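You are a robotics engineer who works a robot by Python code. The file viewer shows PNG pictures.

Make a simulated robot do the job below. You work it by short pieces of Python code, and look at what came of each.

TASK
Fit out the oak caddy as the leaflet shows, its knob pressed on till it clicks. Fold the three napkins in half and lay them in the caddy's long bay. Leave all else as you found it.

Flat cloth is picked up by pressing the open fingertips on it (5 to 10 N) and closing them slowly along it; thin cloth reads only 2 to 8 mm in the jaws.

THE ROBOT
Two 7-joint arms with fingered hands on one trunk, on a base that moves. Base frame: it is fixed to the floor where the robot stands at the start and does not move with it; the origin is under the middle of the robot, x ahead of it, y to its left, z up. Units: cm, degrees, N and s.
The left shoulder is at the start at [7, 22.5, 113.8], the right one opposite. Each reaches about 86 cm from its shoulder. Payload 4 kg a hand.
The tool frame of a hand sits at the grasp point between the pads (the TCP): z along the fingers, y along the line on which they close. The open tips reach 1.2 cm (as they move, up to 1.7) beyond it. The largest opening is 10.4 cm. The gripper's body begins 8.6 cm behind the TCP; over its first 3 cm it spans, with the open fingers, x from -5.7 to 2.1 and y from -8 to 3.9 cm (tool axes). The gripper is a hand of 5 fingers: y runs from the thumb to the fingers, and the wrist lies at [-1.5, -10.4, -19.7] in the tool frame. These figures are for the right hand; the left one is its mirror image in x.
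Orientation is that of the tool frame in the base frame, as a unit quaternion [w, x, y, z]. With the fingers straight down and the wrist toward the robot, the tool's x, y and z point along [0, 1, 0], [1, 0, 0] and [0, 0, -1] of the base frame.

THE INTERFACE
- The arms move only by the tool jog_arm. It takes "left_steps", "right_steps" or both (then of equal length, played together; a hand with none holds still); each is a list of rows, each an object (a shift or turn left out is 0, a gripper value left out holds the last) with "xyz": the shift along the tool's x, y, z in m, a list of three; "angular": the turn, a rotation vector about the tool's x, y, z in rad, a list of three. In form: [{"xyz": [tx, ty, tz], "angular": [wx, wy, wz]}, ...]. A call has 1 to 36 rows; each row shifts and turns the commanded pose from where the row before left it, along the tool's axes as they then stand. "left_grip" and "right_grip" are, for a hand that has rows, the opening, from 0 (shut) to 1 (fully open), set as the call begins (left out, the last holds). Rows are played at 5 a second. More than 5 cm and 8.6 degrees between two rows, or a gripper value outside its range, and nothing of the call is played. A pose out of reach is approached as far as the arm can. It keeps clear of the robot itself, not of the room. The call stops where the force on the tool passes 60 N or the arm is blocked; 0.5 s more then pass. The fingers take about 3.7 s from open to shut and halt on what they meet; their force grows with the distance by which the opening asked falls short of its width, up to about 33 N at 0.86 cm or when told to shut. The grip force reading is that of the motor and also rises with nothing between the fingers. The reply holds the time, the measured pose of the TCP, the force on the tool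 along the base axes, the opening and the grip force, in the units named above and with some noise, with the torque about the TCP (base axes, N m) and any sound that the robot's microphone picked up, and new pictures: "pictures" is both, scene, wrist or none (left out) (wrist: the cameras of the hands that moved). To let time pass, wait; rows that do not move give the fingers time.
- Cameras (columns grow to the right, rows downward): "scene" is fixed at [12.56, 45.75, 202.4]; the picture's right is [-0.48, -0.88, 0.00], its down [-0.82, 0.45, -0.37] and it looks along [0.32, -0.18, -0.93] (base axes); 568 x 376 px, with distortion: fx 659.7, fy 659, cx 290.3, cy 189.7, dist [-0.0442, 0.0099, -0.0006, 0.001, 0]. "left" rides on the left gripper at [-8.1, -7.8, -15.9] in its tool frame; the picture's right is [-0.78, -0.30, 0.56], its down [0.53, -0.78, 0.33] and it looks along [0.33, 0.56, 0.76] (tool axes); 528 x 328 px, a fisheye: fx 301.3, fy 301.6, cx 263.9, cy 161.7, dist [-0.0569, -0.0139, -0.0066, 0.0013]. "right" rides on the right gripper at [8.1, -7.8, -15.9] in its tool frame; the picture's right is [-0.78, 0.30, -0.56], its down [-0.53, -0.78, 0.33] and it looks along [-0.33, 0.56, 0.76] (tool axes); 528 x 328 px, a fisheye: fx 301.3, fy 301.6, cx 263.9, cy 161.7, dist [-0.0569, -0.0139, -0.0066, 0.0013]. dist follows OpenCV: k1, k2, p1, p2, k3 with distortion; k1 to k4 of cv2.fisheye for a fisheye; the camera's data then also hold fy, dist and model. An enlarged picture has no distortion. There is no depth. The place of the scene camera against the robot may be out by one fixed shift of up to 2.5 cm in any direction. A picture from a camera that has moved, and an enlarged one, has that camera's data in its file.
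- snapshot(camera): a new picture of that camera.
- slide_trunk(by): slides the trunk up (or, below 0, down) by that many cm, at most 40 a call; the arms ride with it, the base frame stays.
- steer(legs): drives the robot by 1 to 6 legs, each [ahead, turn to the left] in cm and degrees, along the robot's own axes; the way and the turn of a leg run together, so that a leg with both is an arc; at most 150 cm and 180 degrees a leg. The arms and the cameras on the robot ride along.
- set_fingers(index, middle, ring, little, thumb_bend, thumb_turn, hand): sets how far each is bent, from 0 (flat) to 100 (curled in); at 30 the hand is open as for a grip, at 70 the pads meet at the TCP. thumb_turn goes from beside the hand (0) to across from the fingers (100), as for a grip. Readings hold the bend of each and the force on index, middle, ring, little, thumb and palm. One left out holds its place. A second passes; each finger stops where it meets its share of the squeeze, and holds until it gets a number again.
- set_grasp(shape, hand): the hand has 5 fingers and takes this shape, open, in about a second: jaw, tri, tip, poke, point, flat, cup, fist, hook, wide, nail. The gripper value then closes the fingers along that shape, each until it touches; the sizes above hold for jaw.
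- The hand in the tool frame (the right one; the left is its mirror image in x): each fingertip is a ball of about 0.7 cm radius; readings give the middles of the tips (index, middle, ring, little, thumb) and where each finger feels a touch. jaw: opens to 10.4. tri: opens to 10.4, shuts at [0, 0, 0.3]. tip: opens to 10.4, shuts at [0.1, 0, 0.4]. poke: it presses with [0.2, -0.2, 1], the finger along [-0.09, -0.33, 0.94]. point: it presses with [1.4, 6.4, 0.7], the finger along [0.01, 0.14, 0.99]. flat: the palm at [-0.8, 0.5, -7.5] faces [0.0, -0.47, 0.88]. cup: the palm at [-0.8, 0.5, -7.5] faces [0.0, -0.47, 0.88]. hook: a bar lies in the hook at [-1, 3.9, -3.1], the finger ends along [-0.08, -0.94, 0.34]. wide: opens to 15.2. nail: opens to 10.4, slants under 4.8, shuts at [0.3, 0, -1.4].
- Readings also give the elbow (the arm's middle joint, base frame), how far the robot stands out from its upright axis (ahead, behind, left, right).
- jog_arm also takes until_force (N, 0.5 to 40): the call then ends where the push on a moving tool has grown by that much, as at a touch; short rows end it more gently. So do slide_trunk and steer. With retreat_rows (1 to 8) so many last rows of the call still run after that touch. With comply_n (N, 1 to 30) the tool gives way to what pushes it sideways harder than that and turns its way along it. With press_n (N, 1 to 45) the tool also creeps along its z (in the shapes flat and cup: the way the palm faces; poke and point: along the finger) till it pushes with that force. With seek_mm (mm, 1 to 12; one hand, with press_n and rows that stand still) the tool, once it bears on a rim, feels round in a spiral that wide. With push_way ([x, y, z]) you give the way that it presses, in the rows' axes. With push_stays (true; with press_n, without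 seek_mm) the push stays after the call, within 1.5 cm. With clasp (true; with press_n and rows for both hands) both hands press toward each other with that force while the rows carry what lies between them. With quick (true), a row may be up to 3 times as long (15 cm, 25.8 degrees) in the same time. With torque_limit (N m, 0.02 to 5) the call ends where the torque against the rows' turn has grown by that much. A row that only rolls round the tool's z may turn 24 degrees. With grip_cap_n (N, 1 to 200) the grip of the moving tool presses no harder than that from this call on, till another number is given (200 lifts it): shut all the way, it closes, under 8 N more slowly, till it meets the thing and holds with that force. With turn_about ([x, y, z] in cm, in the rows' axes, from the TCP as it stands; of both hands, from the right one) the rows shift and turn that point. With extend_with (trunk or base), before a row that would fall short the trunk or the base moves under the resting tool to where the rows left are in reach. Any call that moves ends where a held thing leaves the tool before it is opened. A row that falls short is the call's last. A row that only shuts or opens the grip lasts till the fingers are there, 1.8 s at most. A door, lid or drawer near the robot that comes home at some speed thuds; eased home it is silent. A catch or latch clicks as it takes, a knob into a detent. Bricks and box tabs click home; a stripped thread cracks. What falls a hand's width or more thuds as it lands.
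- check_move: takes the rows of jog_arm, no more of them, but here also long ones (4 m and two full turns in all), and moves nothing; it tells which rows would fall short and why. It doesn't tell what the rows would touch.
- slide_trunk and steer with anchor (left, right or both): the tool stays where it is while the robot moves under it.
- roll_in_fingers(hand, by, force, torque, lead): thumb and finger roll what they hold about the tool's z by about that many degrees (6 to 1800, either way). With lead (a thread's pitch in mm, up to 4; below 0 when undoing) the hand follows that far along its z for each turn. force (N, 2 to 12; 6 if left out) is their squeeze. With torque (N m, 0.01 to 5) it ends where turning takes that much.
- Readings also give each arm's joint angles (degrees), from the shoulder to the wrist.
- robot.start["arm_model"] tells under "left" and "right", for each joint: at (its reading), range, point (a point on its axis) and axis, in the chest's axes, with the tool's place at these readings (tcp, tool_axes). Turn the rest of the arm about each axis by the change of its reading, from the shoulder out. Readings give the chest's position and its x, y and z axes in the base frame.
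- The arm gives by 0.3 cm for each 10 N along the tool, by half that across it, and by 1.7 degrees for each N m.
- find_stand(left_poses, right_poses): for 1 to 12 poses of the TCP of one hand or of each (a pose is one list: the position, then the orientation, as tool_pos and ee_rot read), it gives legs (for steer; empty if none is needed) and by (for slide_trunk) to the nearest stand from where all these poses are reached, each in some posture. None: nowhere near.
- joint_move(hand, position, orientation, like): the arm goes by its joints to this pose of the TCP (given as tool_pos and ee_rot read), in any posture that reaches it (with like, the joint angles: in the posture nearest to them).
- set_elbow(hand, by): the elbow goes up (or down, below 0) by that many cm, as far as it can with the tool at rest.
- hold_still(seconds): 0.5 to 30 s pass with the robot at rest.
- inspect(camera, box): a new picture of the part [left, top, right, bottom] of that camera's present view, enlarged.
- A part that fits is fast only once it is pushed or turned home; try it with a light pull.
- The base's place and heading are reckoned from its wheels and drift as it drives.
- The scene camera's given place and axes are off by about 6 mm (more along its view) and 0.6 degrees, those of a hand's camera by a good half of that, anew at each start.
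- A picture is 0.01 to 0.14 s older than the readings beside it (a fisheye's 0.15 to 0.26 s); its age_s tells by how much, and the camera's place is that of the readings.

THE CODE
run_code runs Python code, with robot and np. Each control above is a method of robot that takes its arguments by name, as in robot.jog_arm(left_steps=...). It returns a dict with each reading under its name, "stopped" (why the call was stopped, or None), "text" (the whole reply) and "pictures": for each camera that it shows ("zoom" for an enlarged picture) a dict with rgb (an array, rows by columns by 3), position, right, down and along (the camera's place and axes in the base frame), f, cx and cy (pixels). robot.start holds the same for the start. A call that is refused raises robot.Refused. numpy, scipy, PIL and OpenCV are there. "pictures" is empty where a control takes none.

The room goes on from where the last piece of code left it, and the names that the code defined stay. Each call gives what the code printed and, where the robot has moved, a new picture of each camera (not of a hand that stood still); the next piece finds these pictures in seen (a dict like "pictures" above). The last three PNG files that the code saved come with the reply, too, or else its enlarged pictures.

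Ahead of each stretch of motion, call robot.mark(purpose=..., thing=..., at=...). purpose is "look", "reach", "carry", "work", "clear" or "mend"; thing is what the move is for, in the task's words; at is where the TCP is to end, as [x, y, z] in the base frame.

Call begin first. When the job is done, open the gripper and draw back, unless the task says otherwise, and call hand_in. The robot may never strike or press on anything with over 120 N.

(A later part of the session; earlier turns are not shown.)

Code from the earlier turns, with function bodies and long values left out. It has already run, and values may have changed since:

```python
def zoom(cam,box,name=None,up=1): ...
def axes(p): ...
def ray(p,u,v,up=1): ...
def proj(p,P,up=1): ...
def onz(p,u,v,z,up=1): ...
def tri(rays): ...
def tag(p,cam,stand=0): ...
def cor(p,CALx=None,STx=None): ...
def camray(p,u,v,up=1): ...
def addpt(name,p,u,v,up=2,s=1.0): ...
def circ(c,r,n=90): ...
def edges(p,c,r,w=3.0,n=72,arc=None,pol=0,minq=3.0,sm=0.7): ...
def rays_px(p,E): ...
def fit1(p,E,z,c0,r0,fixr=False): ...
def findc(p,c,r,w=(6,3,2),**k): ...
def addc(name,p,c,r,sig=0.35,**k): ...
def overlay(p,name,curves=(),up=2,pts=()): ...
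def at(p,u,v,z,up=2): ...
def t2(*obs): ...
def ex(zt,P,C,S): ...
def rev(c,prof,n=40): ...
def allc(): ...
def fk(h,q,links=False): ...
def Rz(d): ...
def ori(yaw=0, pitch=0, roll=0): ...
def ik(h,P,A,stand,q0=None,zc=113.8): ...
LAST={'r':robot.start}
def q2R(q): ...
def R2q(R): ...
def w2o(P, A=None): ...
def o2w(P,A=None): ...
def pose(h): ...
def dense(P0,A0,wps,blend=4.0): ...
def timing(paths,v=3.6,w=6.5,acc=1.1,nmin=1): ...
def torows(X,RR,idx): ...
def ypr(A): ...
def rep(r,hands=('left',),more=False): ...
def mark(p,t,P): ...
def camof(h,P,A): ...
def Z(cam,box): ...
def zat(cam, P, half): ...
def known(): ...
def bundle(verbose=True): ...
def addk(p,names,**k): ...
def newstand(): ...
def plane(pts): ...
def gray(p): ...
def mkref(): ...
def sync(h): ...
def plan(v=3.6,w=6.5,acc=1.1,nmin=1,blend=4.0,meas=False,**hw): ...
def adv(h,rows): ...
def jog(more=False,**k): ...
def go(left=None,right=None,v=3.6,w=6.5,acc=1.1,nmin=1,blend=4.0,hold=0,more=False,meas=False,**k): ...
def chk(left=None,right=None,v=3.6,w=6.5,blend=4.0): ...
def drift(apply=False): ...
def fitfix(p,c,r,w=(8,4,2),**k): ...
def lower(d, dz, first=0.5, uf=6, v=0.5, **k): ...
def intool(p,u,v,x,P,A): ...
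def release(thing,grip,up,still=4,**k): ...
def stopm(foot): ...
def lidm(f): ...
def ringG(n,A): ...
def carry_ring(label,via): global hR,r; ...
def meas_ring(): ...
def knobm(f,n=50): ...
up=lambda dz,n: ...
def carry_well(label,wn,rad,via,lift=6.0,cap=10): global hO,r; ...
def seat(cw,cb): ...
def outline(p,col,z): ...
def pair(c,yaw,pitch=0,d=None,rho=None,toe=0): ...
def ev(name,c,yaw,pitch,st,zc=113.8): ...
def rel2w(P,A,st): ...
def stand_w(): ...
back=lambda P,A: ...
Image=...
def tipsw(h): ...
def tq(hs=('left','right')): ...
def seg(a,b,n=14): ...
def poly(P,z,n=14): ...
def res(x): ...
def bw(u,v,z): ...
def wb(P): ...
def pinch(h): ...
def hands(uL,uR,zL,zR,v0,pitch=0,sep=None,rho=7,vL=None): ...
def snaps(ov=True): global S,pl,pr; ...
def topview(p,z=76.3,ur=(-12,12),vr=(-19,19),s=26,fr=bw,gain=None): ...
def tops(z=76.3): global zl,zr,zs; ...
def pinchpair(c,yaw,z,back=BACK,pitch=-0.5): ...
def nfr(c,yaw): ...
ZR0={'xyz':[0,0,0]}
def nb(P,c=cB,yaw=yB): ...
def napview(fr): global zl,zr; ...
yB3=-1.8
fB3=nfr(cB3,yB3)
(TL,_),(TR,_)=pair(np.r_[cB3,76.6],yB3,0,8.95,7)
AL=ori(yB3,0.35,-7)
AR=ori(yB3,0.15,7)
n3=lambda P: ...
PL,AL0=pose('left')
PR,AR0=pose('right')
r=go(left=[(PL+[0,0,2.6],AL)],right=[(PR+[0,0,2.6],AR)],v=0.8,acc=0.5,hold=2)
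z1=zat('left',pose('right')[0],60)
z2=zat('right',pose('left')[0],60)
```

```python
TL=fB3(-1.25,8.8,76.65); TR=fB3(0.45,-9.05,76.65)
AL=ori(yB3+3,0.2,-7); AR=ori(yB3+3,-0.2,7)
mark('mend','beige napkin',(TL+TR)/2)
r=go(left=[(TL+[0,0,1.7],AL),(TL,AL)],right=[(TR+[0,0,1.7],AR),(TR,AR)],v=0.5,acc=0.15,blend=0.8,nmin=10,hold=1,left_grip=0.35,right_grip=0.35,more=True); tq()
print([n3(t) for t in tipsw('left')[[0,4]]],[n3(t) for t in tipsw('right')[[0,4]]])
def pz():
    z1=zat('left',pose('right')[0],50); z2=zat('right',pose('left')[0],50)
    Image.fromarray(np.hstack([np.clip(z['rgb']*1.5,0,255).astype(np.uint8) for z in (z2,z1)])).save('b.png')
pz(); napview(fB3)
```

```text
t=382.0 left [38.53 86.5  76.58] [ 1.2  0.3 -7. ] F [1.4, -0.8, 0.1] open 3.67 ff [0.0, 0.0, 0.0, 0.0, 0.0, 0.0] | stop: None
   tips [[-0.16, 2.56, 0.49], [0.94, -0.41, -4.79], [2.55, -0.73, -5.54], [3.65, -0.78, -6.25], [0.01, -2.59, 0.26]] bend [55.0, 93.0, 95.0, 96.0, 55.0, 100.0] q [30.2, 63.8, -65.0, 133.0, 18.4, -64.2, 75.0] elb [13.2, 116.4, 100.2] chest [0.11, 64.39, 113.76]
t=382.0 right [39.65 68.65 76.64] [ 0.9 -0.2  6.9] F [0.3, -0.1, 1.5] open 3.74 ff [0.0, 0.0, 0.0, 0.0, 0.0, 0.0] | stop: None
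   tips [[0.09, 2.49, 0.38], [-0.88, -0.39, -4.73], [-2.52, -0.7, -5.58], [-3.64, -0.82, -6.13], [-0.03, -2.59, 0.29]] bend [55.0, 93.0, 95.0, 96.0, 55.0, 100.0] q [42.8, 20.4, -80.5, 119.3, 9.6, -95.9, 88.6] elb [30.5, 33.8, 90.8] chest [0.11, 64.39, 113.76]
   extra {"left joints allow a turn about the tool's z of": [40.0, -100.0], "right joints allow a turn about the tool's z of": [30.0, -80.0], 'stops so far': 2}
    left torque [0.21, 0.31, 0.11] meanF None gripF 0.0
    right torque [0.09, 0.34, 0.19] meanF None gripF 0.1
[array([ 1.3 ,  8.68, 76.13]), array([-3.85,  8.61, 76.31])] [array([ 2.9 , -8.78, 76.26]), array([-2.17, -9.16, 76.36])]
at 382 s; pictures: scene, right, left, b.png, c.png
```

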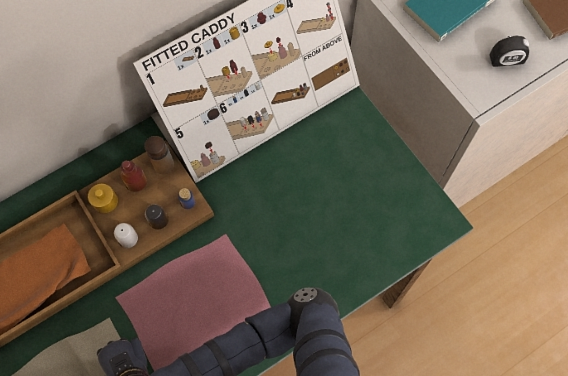

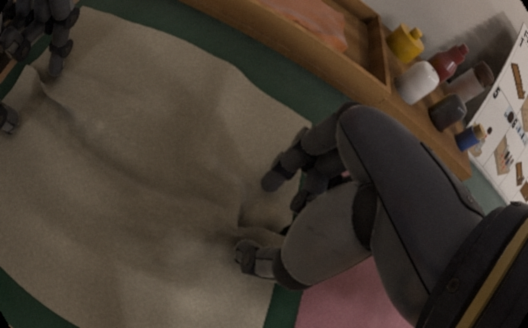

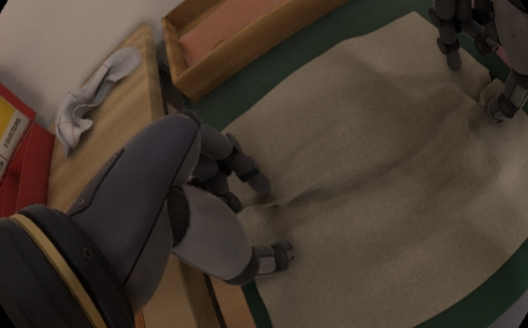

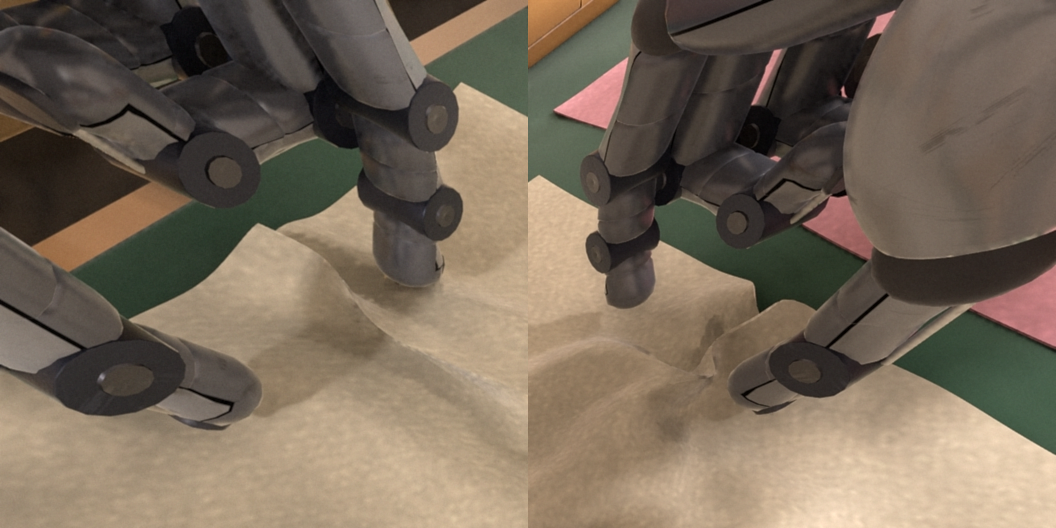

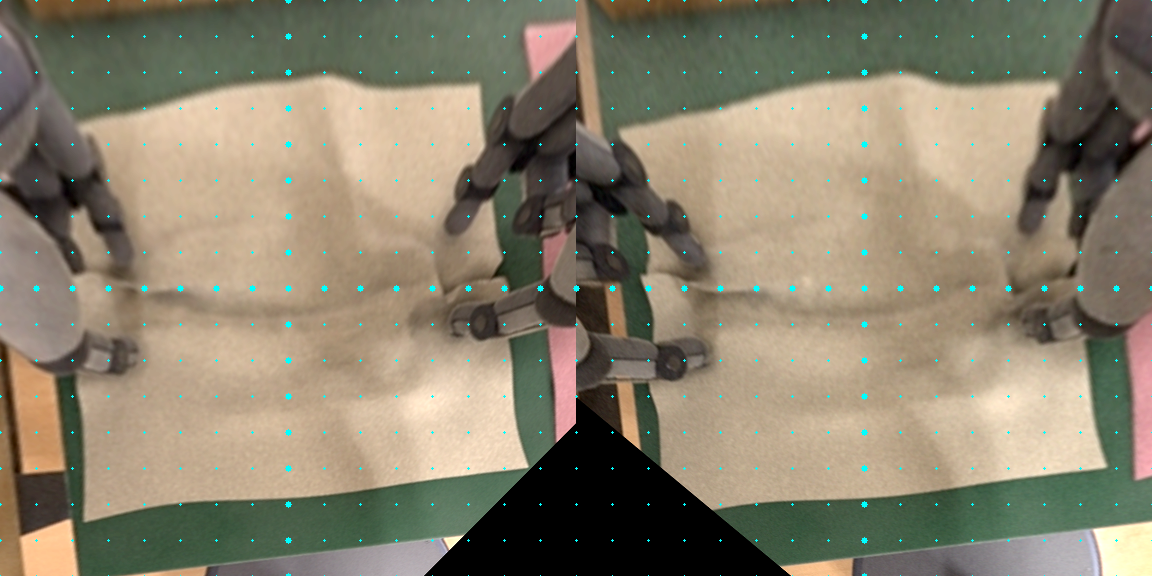

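```python
r=go(left=[(TL-[0,0,0.4],AL)],right=[(TR-[0,0,0.4],AR)],v=0.3,nmin=1,hold=3,press_n=7); tq()
print([n3(t) for t in tipsw('left')[[0,4]]],[n3(t) for t in tipsw('right')[[0,4]]])
mark('work','beige napkin',(TL+TR)/2)
stL=[{'xyz':[0,-0.0027,0]}]*5+[ZR0]*2
r=jog(True,left_steps=stL,right_steps=[ZR0]*7,press_n=7,left_grip=0.09,right_grip=0.09); tq()
print([n3(t) for t in tipsw('left')[[0,4]]],[n3(t) for t in tipsw('right')[[0,4]]])
pz(); napview(fB3)
```

```text
t=383.5 left [38.38 86.43 76.14] [ 1.2  0.1 -7. ] F [-1.8, -0.2, 7.9] open 3.06 ff [0.0, 0.0, 0.1, 0.0, 0.1, 0.1] | stop: None
t=383.5 right [39.64 68.69 76.19] [1. 0. 7.] F [1.3, -0.3, 6.0] open 3.81 ff [0.0, 0.0, 0.0, 0.0, 0.1, 0.1] | stop: None
   extra {'left_mean force': [-1.03, 0.4, 9.74], 'right_mean force': [1.13, -0.16, 5.57], "left joints allow a turn about the tool's z of": [40.0, -100.0], "right joints allow a turn about the tool's z of": [30.0, -80.0], 'stops so far': 2}
    left torque [0.11, 0.67, 0.11] meanF [-1.03, 0.4, 9.74] gripF 3.3
    right torque [0.0, 0.37, 0.15] meanF [1.13, -0.16, 5.57] gripF 0.1
[array([ 0.21,  8.7 , 75.82]), array([-3.62,  8.63, 75.94])] [array([ 3.  , -8.83, 75.75]), array([-2.18, -9.12, 75.9 ])]
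t=385.5 left [37.19 86.33 75.99] [ 1.1  0.6 -7.1] F [0.5, -1.1, 6.7] open 0.85 ff [0.0, 0.0, 0.1, 0.0, 0.0, 0.0] | stop: None
   tips [[-0.12, 0.54, 0.18], [0.88, -0.17, -5.87], [2.52, -0.45, -6.56], [3.66, -0.47, -7.03], [0.02, -0.48, 0.13]] bend [71.0, 100.0, 100.0, 100.0, 67.0, 100.0] q [27.7, 64.4, -65.3, 134.2, 15.2, -63.7, 76.7] elb [12.5, 116.6, 100.1] chest [-0.02, 64.37, 113.77]
t=385.5 right [39.64 68.81 76.03] [1.1 0.1 7.2] F [0.2, 0.5, 10.1] open 0.99 ff [0.0, 0.0, 0.0, 0.0, 0.2, 0.0] | stop: None
   tips [[0.25, 0.67, 0.23], [-0.89, -0.11, -5.85], [-2.52, -0.5, -6.49], [-3.67, -0.61, -6.96], [0.06, -0.81, 0.1]] bend [71.0, 100.0, 100.0, 100.0, 67.0, 100.0] q [42.1, 20.4, -80.9, 118.4, 8.5, -94.6, 88.8] elb [30.2, 33.8, 90.5] chest [-0.02, 64.37, 113.77]
   extra {'left_mean force': [0.78, -1.93, 7.37], 'right_mean force': [-0.18, -1.27, 8.34], "left joints allow a turn about the tool's z of": [40.0, -90.0], "right joints allow a turn about the tool's z of": [30.0, -80.0], 'stops so far': 2}
    left torque [-0.14, 0.1, -0.02] meanF [0.78, -1.93, 7.37] gripF 2.8
    right torque [0.05, 0.33, 0.15] meanF [-0.18, -1.27, 8.34] gripF 6.2
[array([-2.05,  8.44, 75.83]), array([-3.08,  8.53, 75.85])] [array([ 1.05, -8.57, 75.83]), array([-0.41, -8.85, 75.94])]
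at 386 s; pictures: scene, right, left, b.png, c.png
```

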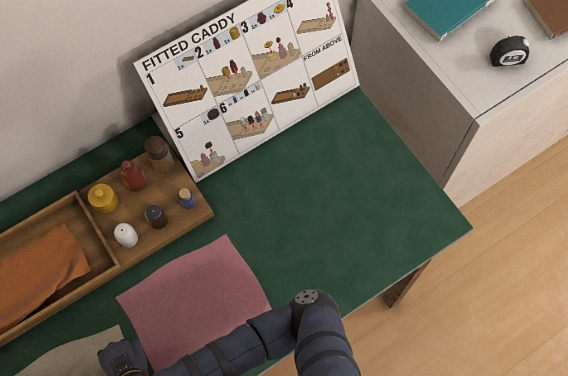

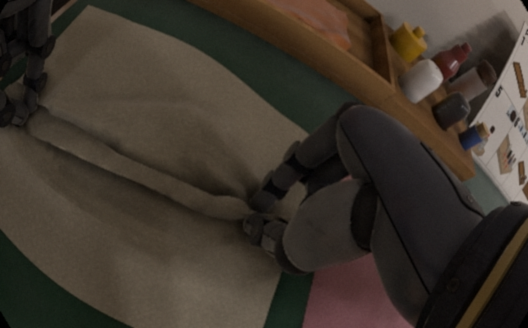

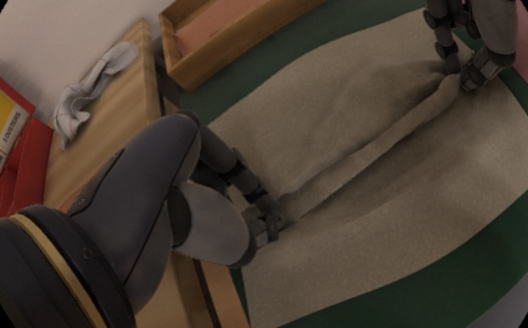

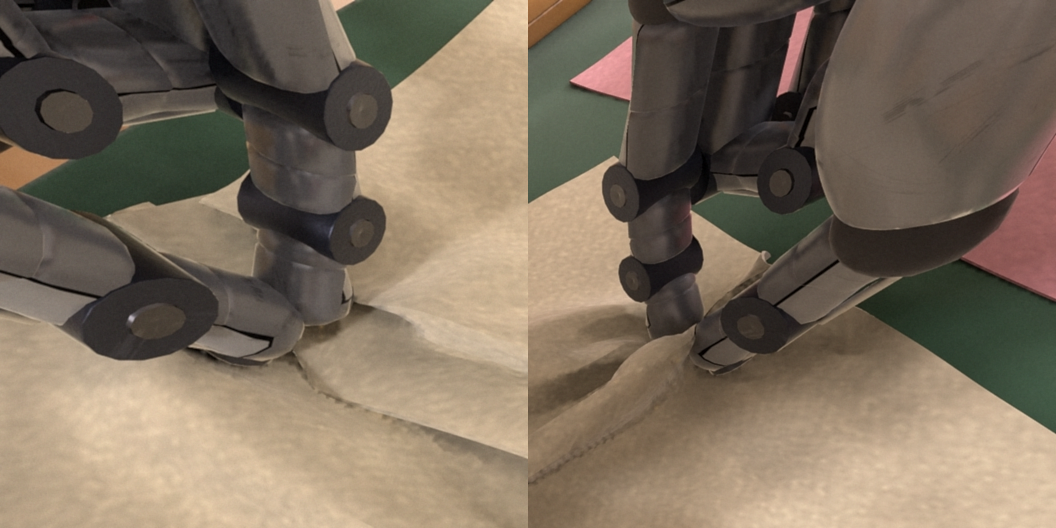

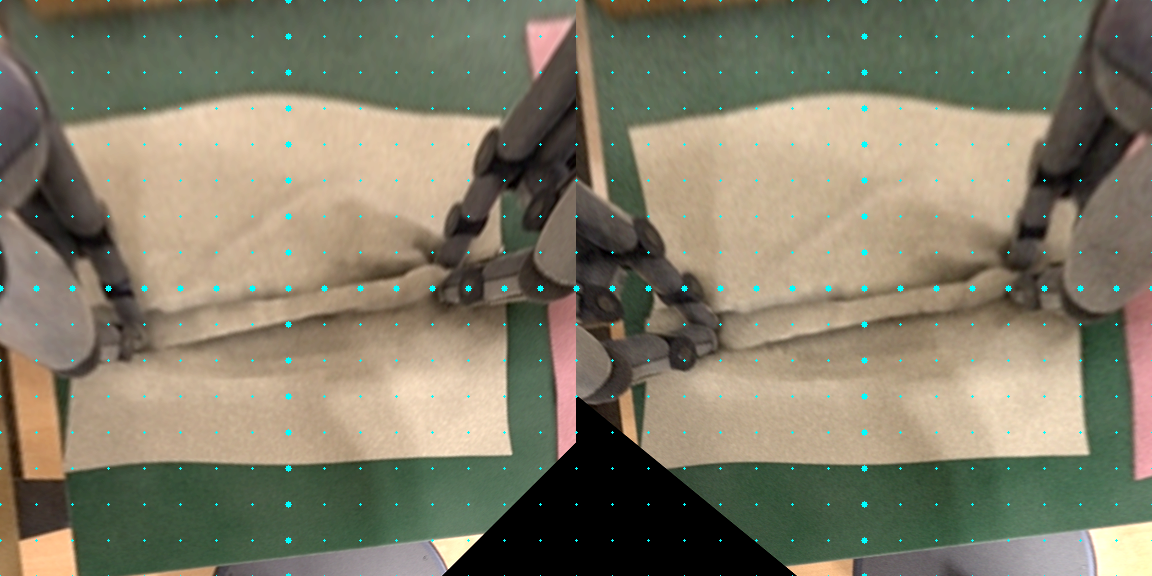

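```python
r=jog(True,left_steps=[ZR0]*4,right_steps=[ZR0]*4,press_n=6,left_grip=0.0,right_grip=0.0); tq()
sync('left'); sync('right'); PL,AL0=pose('left'); PR,AR0=pose('right')
mark('carry','beige napkin',(PL+PR)/2+[0,0,3])
r=go(left=[(PL+[0.4,0,3.2],AL)],right=[(PR+[-0.4,0,3.2],AR)],v=0.8,acc=0.5,hold=2,more=True)
pz(); napview(fB3)
```

```text
t=386.9 left [37.14 86.32 76.02] [ 1.2  0.4 -7.2] F [-1.9, 0.2, 5.5] open 0.48 ff [0.0, 0.0, 0.0, 0.0, 0.1, 0.0] | stop: None
   tips [[-0.23, 0.32, 0.18], [0.77, -0.2, -5.77], [2.52, -0.45, -6.56], [3.65, -0.56, -6.99], [0.02, -0.48, 0.13]] bend [71.0, 100.0, 100.0, 100.0, 69.0, 100.0] q [27.7, 64.4, -65.3, 134.3, 15.5, -63.9, 76.6] elb [12.5, 116.6, 100.1] chest [0.02, 64.37, 113.76]
t=386.9 right [39.67 68.82 76.11] [ 1.1 -0.   7.2] F [0.7, 0.9, 6.4] open 0.41 ff [0.0, 0.0, 0.1, 0.1, 0.0, 0.0] | stop: None
   tips [[0.26, 0.55, 0.35], [-0.77, -0.23, -5.79], [-2.49, -0.35, -6.51], [-3.68, -0.57, -6.99], [0.08, -0.73, 0.25]] bend [70.0, 100.0, 100.0, 100.0, 68.0, 100.0] q [42.2, 20.3, -80.8, 118.5, 8.6, -94.7, 88.8] elb [30.2, 33.8, 90.5] chest [0.02, 64.37, 113.76]
   extra {'left_mean force': [-2.05, -0.12, 6.43], 'right_mean force': [0.76, 0.41, 6.36], "left joints allow a turn about the tool's z of": [40.0, -90.0], "right joints allow a turn about the tool's z of": [30.0, -80.0], 'stops so far': 2}
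    left torque [-0.34, 0.01, 0.19] meanF [-2.05, -0.12, 6.43] gripF 20.1
    right torque [0.27, 0.19, 0.21] meanF [0.76, 0.41, 6.36] gripF 20.0
t=388.1 left [37.4  86.42 77.82] [ 1.2  0.3 -7. ] F [0.2, -1.4, -0.2] open 0.0 ff [0.1, 0.1, 0.1, 0.0, 0.1, 0.1] | stop: stopped in row 4 (left hand): the held thing left the tool; the commanded pose is now the measured one
   tips [[-0.22, 0.6, 0.51], [0.84, -0.39, -4.99], [2.54, -0.71, -5.82], [3.54, -0.76, -6.43], [0.14, -0.6, 0.29]] bend [67.0, 95.0, 97.0, 98.0, 70.0, 100.0] q [29.6, 65.2, -63.9, 136.3, 18.8, -66.1, 75.6] elb [12.7, 116.8, 100.7] chest [0.12, 64.4, 113.76]
t=388.1 right [39.43 68.7  77.8 ] [ 0.9 -0.2  6.9] F [0.0, 0.3, -0.1] open 0.37 ff [0.0, 0.0, 0.0, 0.0, 0.0, 0.1] | stop: stopped in row 4 (left hand): the held thing left the tool; the commanded pose is now the measured one
   tips [[0.26, 0.55, 0.35], [-0.77, -0.23, -5.79], [-2.49, -0.35, -6.51], [-3.68, -0.57, -6.99], [0.08, -0.73, 0.25]] bend [70.0, 100.0, 100.0, 100.0, 68.0, 100.0] q [43.0, 19.9, -79.4, 120.7, 10.1, -98.0, 88.0] elb [30.6, 34.1, 90.8] chest [0.12, 64.4, 113.76]
   extra {"left joints allow a turn about the tool's z of": [250.0, -50.0], "right joints allow a turn about the tool's z of": [20.0, -260.0], 'stops so far': 2, 'stopped in row 4 (left hand)': 'the held thing left the tool; the commanded pose is now the measured one'}
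at 388 s; pictures: scene, right, left, b.png, c.png
```

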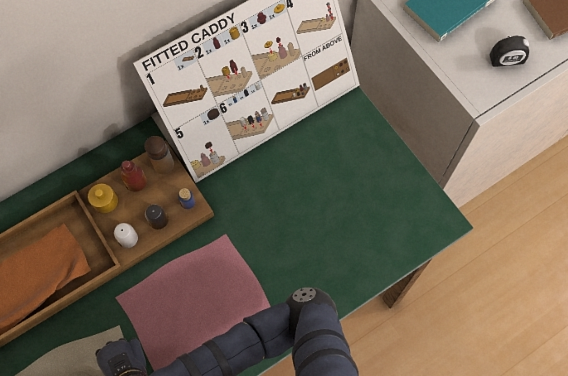

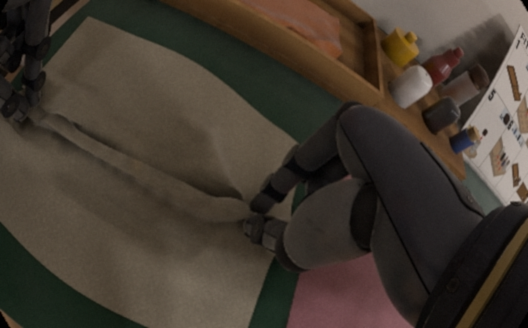

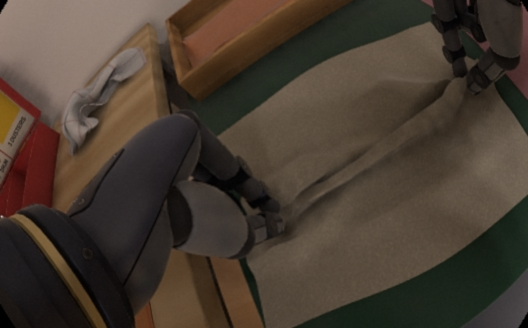

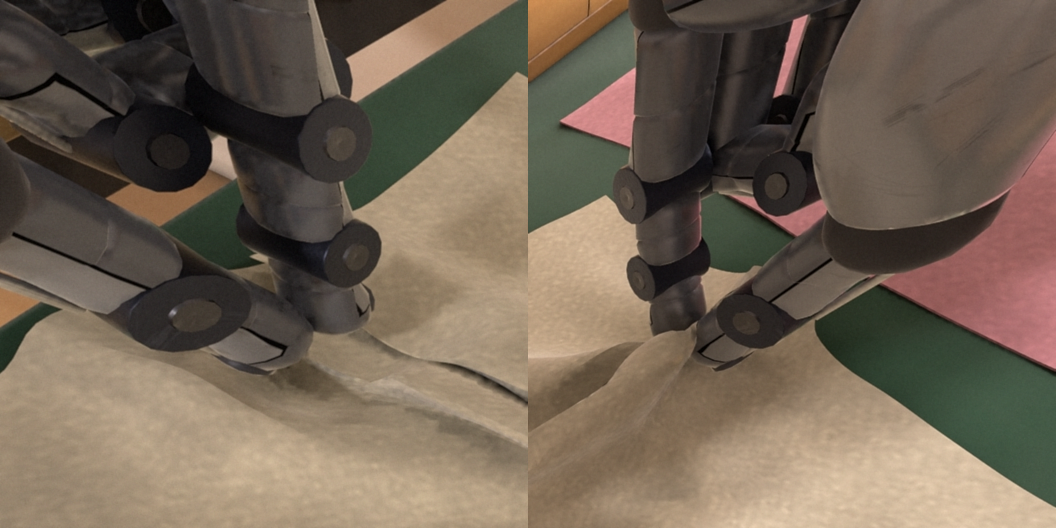

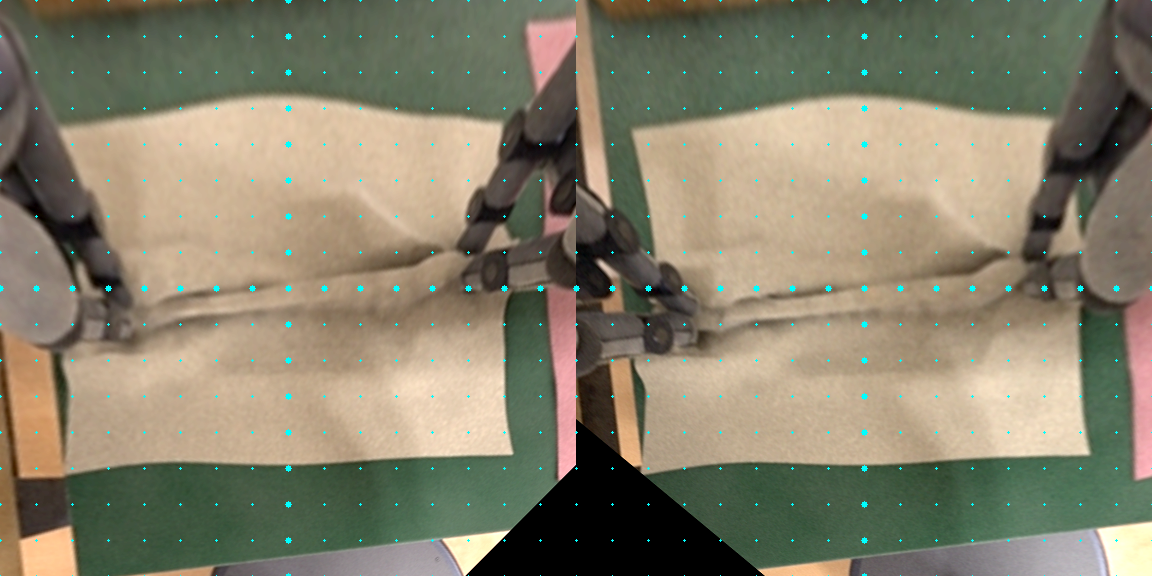

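```python
sync('left'); sync('right'); PL,AL0=pose('left'); PR,AR0=pose('right')
print(LAST['r']['time'],PL,PR)
r=go(left=[(PL+[0.4,0,2.5],AL)],right=[(PR+[-0.4,0,2.5],AR)],v=0.8,acc=0.5,hold=2,more=True); tq()
pz(); napview(fB3)
```

```text
388.1 [37.4  86.42 77.82] [39.43 68.7  77.8 ]
t=390.3 left [37.83 86.45 80.3 ] [ 1.2  0.3 -7. ] F [0.1, 0.7, 1.6] open 0.0 ff [0.0, 0.1, 0.0, 0.0, 0.1, 0.1] | stop: None
   tips [[-0.28, 0.15, 0.44], [0.74, -0.38, -5.06], [2.57, -0.54, -5.77], [3.54, -0.76, -6.43], [0.11, -0.88, 0.2]] bend [70.0, 95.0, 97.0, 98.0, 70.0, 100.0] q [32.4, 65.8, -61.9, 138.4, 23.6, -68.7, 74.2] elb [13.2, 117.0, 101.5] chest [0.11, 64.39, 113.76]
t=390.3 right [39.   68.69 80.26] [ 0.9 -0.2  6.9] F [1.2, 1.1, -0.5] open 0.37 ff [0.1, 0.1, 0.0, 0.1, 0.0, 0.1] | stop: None
   tips [[0.26, 0.55, 0.35], [-0.77, -0.23, -5.79], [-2.49, -0.35, -6.51], [-3.68, -0.57, -6.99], [0.08, -0.73, 0.25]] bend [70.0, 100.0, 100.0, 100.0, 68.0, 100.0] q [44.2, 19.0, -77.4, 123.6, 12.1, -102.2, 87.3] elb [31.2, 34.6, 91.2] chest [0.11, 64.39, 113.76]
   extra {'left_mean force': [0.13, 0.56, 1.55], 'right_mean force': [0.98, 1.24, -0.64], "left joints allow a turn about the tool's z of": [240.0, -90.0], "right joints allow a turn about the tool's z of": [20.0, -270.0], 'stops so far': 2}
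    left torque [-0.14, 0.12, -0.14] meanF [0.13, 0.56, 1.55] gripF 2.6
    right torque [-0.08, 0.18, -0.11] meanF [0.98, 1.24, -0.64] gripF 19.9
at 391 s; pictures: scene, right, left, b.png, c.png
```

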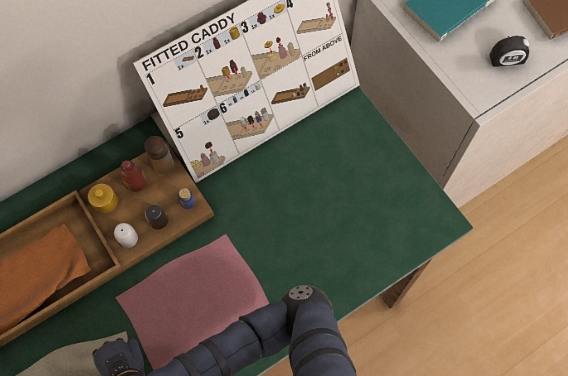

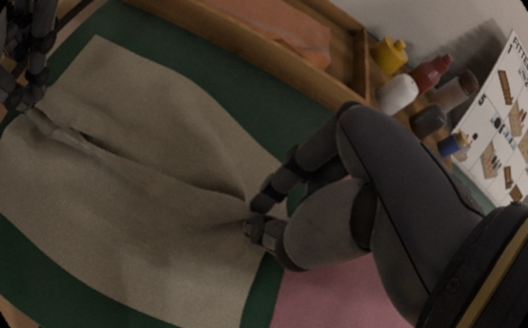

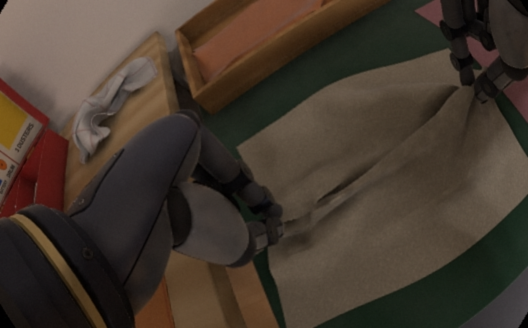

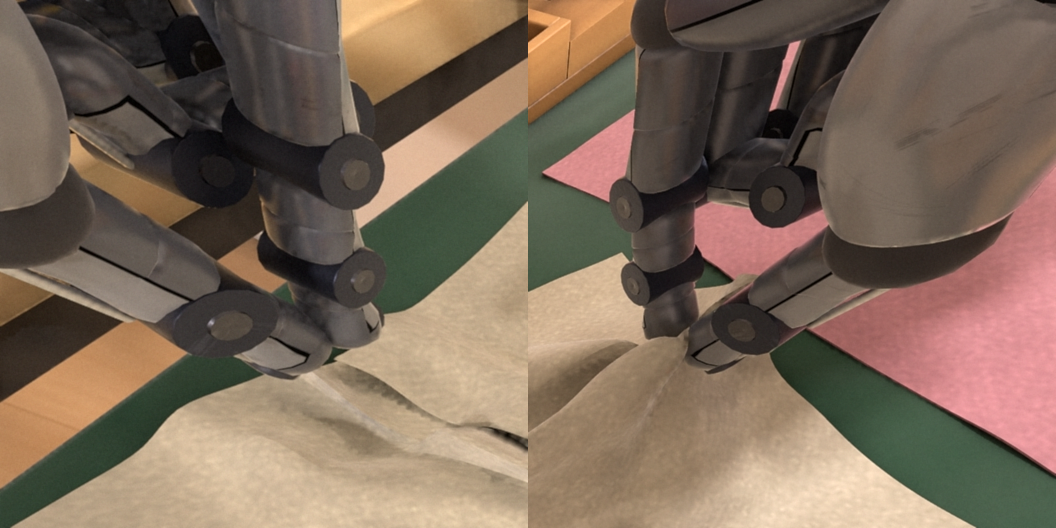

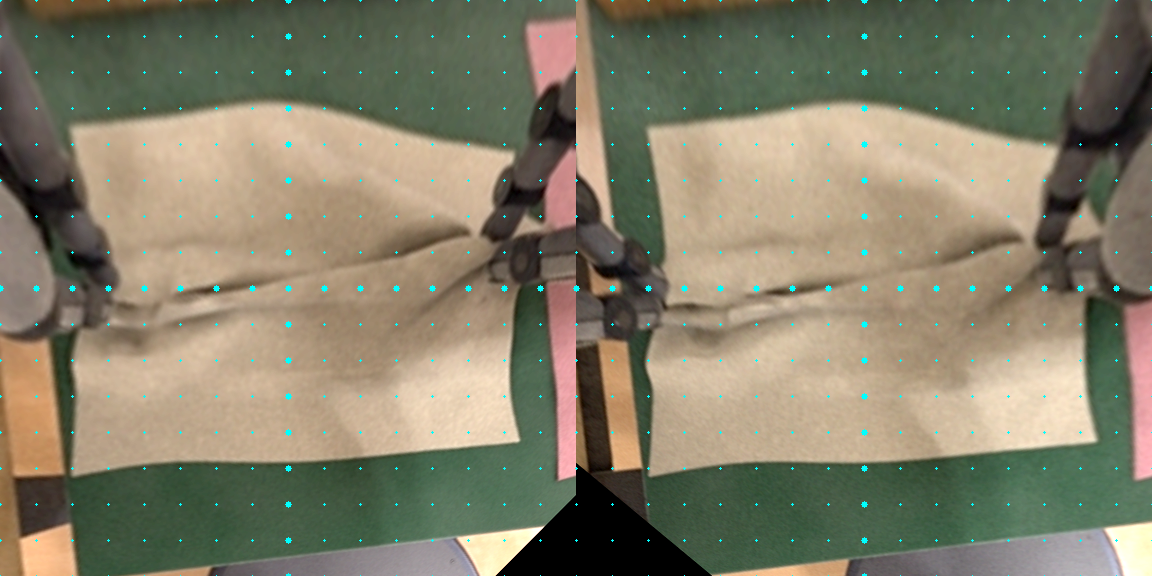

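```python
sync('left'); sync('right'); PL,AL0=pose('left'); PR,AR0=pose('right')
ex3=Rz(yB3)@np.array([1,0,0.]); ey3=Rz(yB3)@np.array([0,1,0.])
A1=ori(yB3+3,-7,-7); ixL=np.array([0,3.24,0.4])
EL=fB3(7.2,8.5,75.9)-A1@ixL
mark('mend','beige napkin',EL)
r=go(left=[(EL+[-0.5,0,2.6],A1),(EL,A1)],v=1.0,w=3,acc=0.4,blend=1.5,nmin=9,hold=1,left_grip=0.5); tq(('left',))
print([n3(t) for t in tipsw('left')[[0,4]]])
sync('left'); PL,AL0=pose('left')
r=go(left=[(PL+[0,0,-0.12],AL0),(PL+4.6*ex3+[0,0,-0.15],AL0)],right=[(PR+[0,0,-0.1],AR),(PR+2.3*ex3+0.3*ey3+[0,0,-1.2],AR)],v=0.7,acc=0.2,blend=0.1,hold=2); tq()
print([n3(t) for t in tipsw('left')[[0,4]]],[n3(t) for t in tipsw('right')[[0,4]]])
napview(fB3)
```

```text
t=394.4 left [43.82 85.92 76.74] [ 2.1 -7.  -6.8] F [-0.1, -0.3, 0.6] open 5.27 ff [0.1, 0.1, 0.0, 0.1, 0.0, 0.0] | stop: None
   extra {"left joints allow a turn about the tool's z of": [220.0, -110.0], 'stops so far': 2}
    left torque [0.1, 0.0, 0.19] meanF None gripF 0.0
[array([ 7.24,  8.45, 75.88]), array([ 0.64,  8.07, 76.82])]
t=397.2 left [48.4  85.75 76.6 ] [ 2.1 -6.9 -6.7] F [-1.3, -0.9, 3.3] open 5.13 ff [0.0, 0.0, 0.0, 0.0, 0.0, 0.0] | stop: None
t=397.2 right [41.32 68.98 79.1 ] [ 1.4 -0.2  6.9] F [0.0, 0.2, -0.1] open 0.37 ff [0.1, 0.0, 0.1, 0.0, 0.0, 0.0] | stop: None
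   extra {'left_mean force': [-1.38, -0.81, 1.86], 'right_mean force': [0.03, 0.15, -0.06], "left joints allow a turn about the tool's z of": [210.0, -120.0], "right joints allow a turn about the tool's z of": [80.0, -260.0], 'stops so far': 2}
    left torque [0.16, 0.05, 0.17] meanF [-1.38, -0.81, 1.86] gripF 0.1
    right torque [-0.04, 0.12, 0.02] meanF [0.03, 0.15, -0.06] gripF 19.9
[array([11.83,  8.43, 75.74]), array([ 5.26,  8.23, 76.74])] [array([ 2.61, -8.33, 78.78]), array([ 1.33, -8.59, 78.86])]
at 397 s; pictures: scene, right, left, c.png
```

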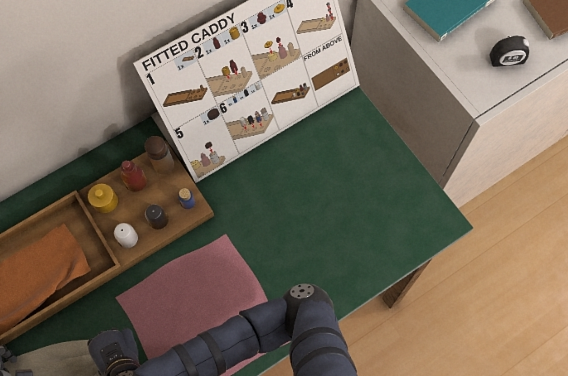

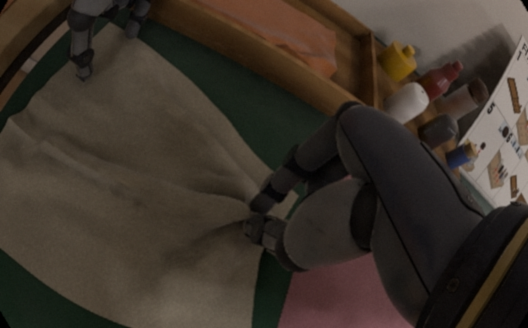

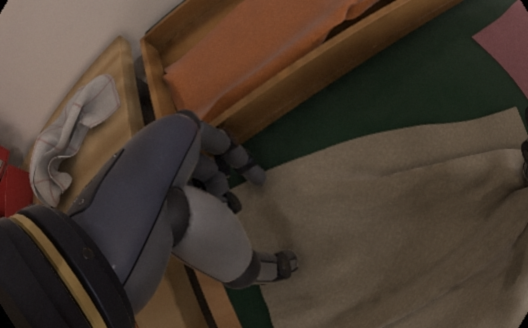

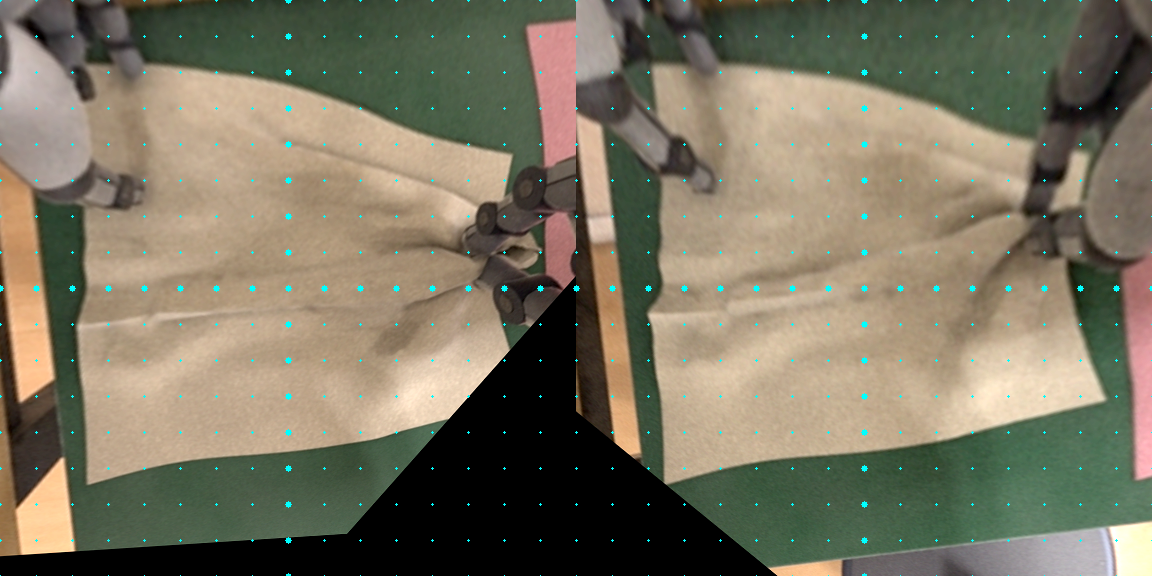

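```python
sync('left'); PL,AL0=pose('left')
r=go(left=[(PL+1.7*ex3+[0,0,-0.08],AL0)],v=0.5,acc=0.2,hold=1,press_n=4); tq(('left',))
print([n3(t) for t in tipsw('left')[[0,4]]])
napview(fB3)
```

```text
t=399.1 left [50.04 85.66 76.59] [ 2.  -6.6 -6.8] F [-1.2, -0.2, 4.8] open 5.03 ff [0.0, 0.1, 0.0, 0.0, 0.1, 0.1] | stop: None
   extra {"left joints allow a turn about the tool's z of": [200.0, -130.0], 'stops so far': 2}
    left torque [0.17, 0.31, 0.2] meanF None gripF 0.1
[array([13.39,  8.43, 75.81]), array([ 6.89,  8.09, 76.68])]
at 400 s; pictures: scene, left, c.png
```

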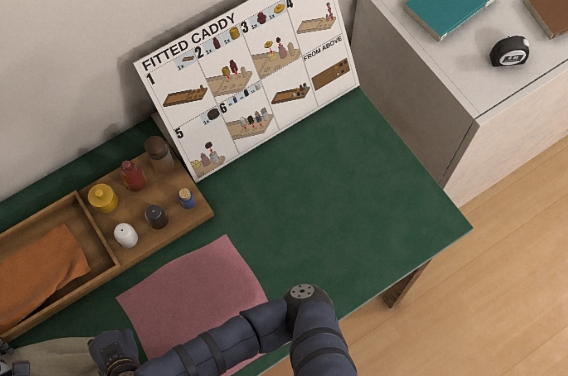

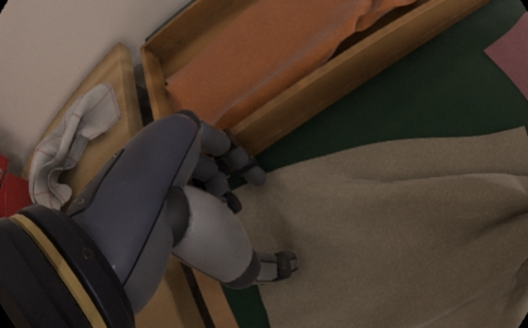

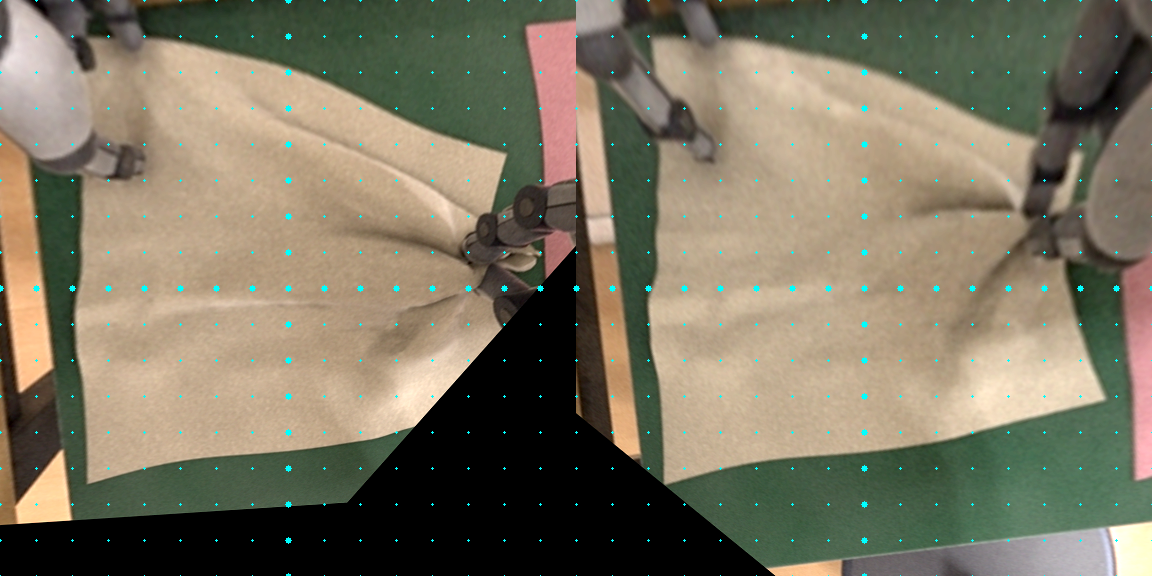

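```python
sync('left'); sync('right'); PL,AL0=pose('left'); PR,AR0=pose('right')
AL=ori(yB3+2,0.9,-7); AR=ori(yB3+2,-0.2,12)
TL=fB3(1.7,8.1,76.6)
mark('reach','beige napkin',TL)
r=go(left=[(PL+[-0.4,0,1.8],ori(1,-5,-7)),(TL+[0.5,0,2.3],AL)],right=[(PR+[0,0,0.01],ori(1,-0.2,9)),(PR+[0,-0.1,0.3],AR)],v=1.8,w=3,acc=0.6,blend=1.5)
r=rep(robot.set_grasp(shape='tri',hand='left'),('left',)); 
r=go(left=[(TL,AL)],v=0.4,nmin=8,hold=2,left_grip=0.48,more=True); tq(('left',))
r=go(left=[(TL-[0,0,0.35],AL)],v=0.3,nmin=1,hold=4,press_n=8,more=True); tq(('left',))
print([n3(t) for t in tipsw('left')[[0,1,4]]],[n3(t) for t in tipsw('right')[[0,4]]])
pz(); napview(fB3)
```

```text
t=401.9 left [42.08 85.77 78.79] [ 0.3  0.5 -6.8] F [0.8, -2.1, 1.5] open 5.34 ff [0.0, 0.1, 0.0, 0.0, 0.1, 0.0] | stop: None
t=401.9 right [41.29 68.84 79.36] [-0. -0. 12.] F [-0.7, 0.2, -0.9] open 0.37 ff [0.0, 0.1, 0.0, 0.1, 0.0, 0.0] | stop: None
   extra {"left joints allow a turn about the tool's z of": [230.0, -100.0], "right joints allow a turn about the tool's z of": [30.0, -80.0], 'stops so far': 2}
t=402.9 left [42.08 85.75 78.77] [ 0.3  0.4 -6.7] F [0.9, -2.1, 1.4] open 9.62 ff [0.1, 0.0, 0.0, 0.0, 0.0, 0.0] | stop: None
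   extra {'stops so far': 2}
t=405.2 left [41.51 85.81 76.48] [ 0.3  0.4 -6.7] F [1.2, -0.6, 1.4] open 4.9 ff [0.1, 0.0, 0.0, 0.1, 0.1, 0.0] | stop: None
   tips [[-0.96, 3.03, 0.31], [0.93, 3.18, 0.43], [2.56, -0.73, -5.42], [3.56, -0.92, -6.29], [-0.06, -3.35, 0.34]] bend [51.0, 51.0, 95.0, 96.0, 51.0, 100.0] q [31.4, 59.1, -62.0, 128.1, 22.0, -64.9, 69.7] elb [14.8, 115.1, 98.4] chest [0.1, 64.39, 113.68]
   extra {'left_mean force': [1.13, -0.81, 1.45], 'right_mean force': [-0.67, 0.14, -0.97], "left joints allow a turn about the tool's z of": [230.0, -60.0], 'stops so far': 2}
    left torque [0.36, 0.24, 0.22] meanF [1.13, -0.81, 1.45] gripF 0.1
t=406.9 left [41.62 85.74 76.23] [ 0.3  0.7 -6.8] F [-1.3, 1.7, 7.2] open 4.93 ff [0.0, 3.3, 0.0, 0.1, 0.0, 0.1] | stop: None
   tips [[-0.96, 3.03, 0.31], [0.9, 3.14, 0.3], [2.56, -0.73, -5.42], [3.56, -0.92, -6.29], [-0.06, -3.35, 0.34]] bend [51.0, 52.0, 95.0, 96.0, 51.0, 100.0] q [31.1, 58.8, -62.1, 127.6, 21.3, -64.5, 69.8] elb [14.8, 115.0, 98.2] chest [0.04, 64.37, 113.68]
   extra {'left_mean force': [-1.09, 1.95, 7.41], 'left_touch': [None, [1.34, 3.0, 1.15], None, None, None], 'right_mean force': [-0.65, 0.18, -0.97], "left joints allow a turn about the tool's z of": [230.0, -60.0], 'stops so far': 2}
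    left torque [0.11, -0.04, -0.08] meanF [-1.09, 1.95, 7.41] gripF 0.1
[array([ 4.92,  7.23, 76.07]), array([ 4.96,  9.08, 75.86]), array([-1.48,  7.88, 75.86])] [array([ 2.52, -8.52, 79.14]), array([ 1.27, -8.97, 79.24])]
at 408 s; pictures: scene, right, left, b.png, c.png
```

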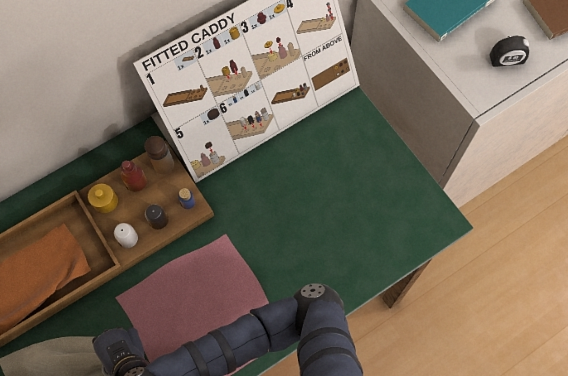

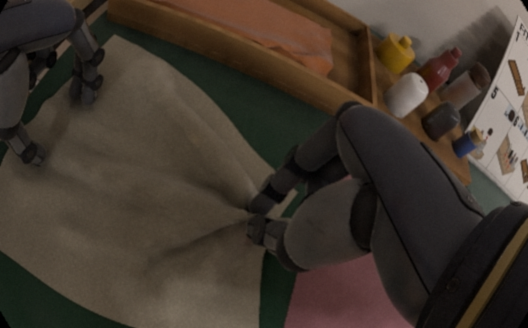

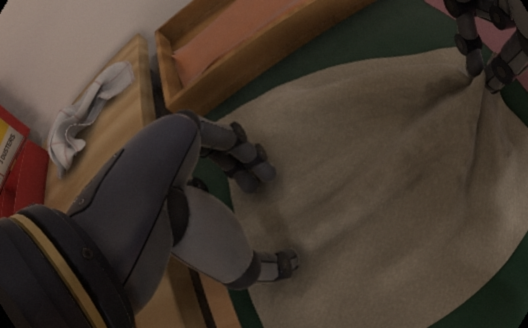

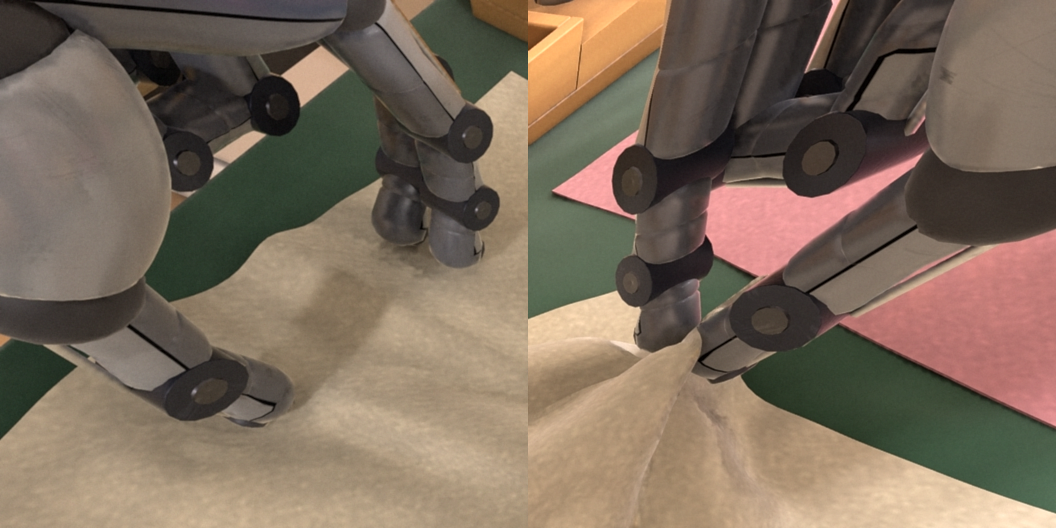

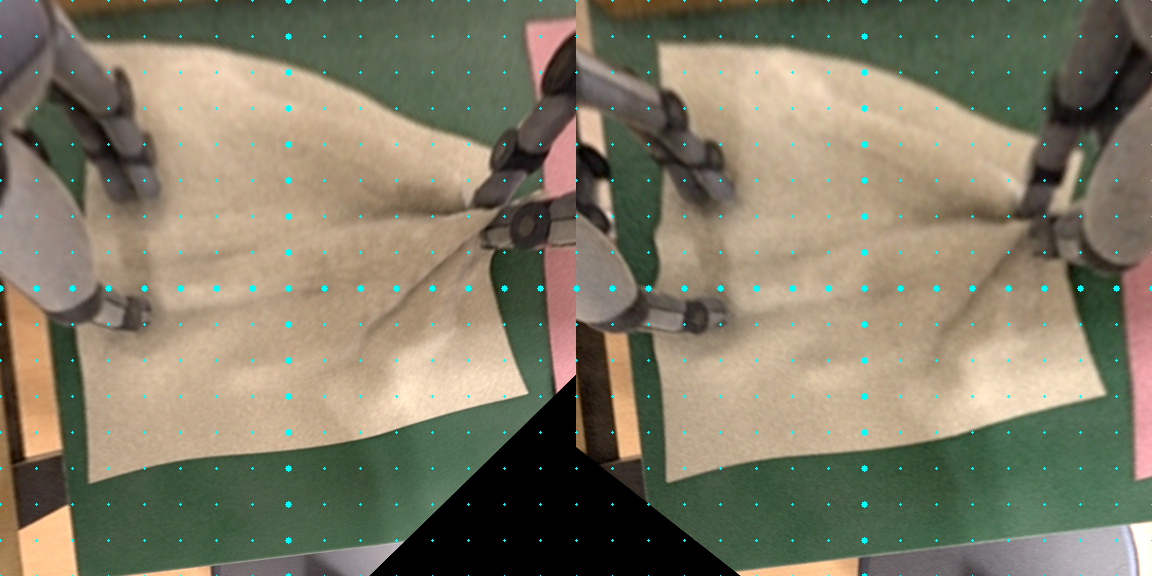

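```python
mark('work','beige napkin',TL)
r=jog(True,left_steps=[ZR0]*5,press_n=8,left_grip=0.26,grip_cap_n=25); tq(('left',))
print([n3(t) for t in tipsw('left')[[0,1,4]]])
pz(); napview(fB3)
```

```text
t=410.0 left [41.79 85.72 75.99] [ 0.2  0.9 -6.7] F [4.8, 1.6, 11.7] open 1.7 ff [0.4, 1.3, 0.0, 0.0, 0.0, 0.0] | stop: None
   tips [[-0.73, 1.26, 0.34], [0.93, 1.09, 0.13], [2.53, -0.61, -6.32], [3.69, -0.79, -6.77], [-0.09, -0.81, 0.06]] bend [67.0, 70.0, 100.0, 100.0, 65.0, 100.0] q [30.8, 58.5, -62.1, 127.2, 20.6, -64.1, 69.8] elb [14.8, 115.0, 98.1] chest [0.06, 64.36, 113.68]
   extra {'left_mean force': [2.36, 0.96, 7.12], 'left_touch': [None, [1.22, 0.81, 0.91], None, None, None], 'right_mean force': [-0.35, 0.22, -0.56], "left joints allow a turn about the tool's z of": [230.0, -60.0], 'stops so far': 2}
    left torque [-0.01, 0.36, -0.08] meanF [2.36, 0.96, 7.12] gripF 1.7
[array([ 3.31,  7.37, 75.76]), array([ 3.08,  9.04, 75.77]), array([ 1.21,  7.96, 75.93])]
at 410 s; pictures: scene, left, b.png, c.png
```

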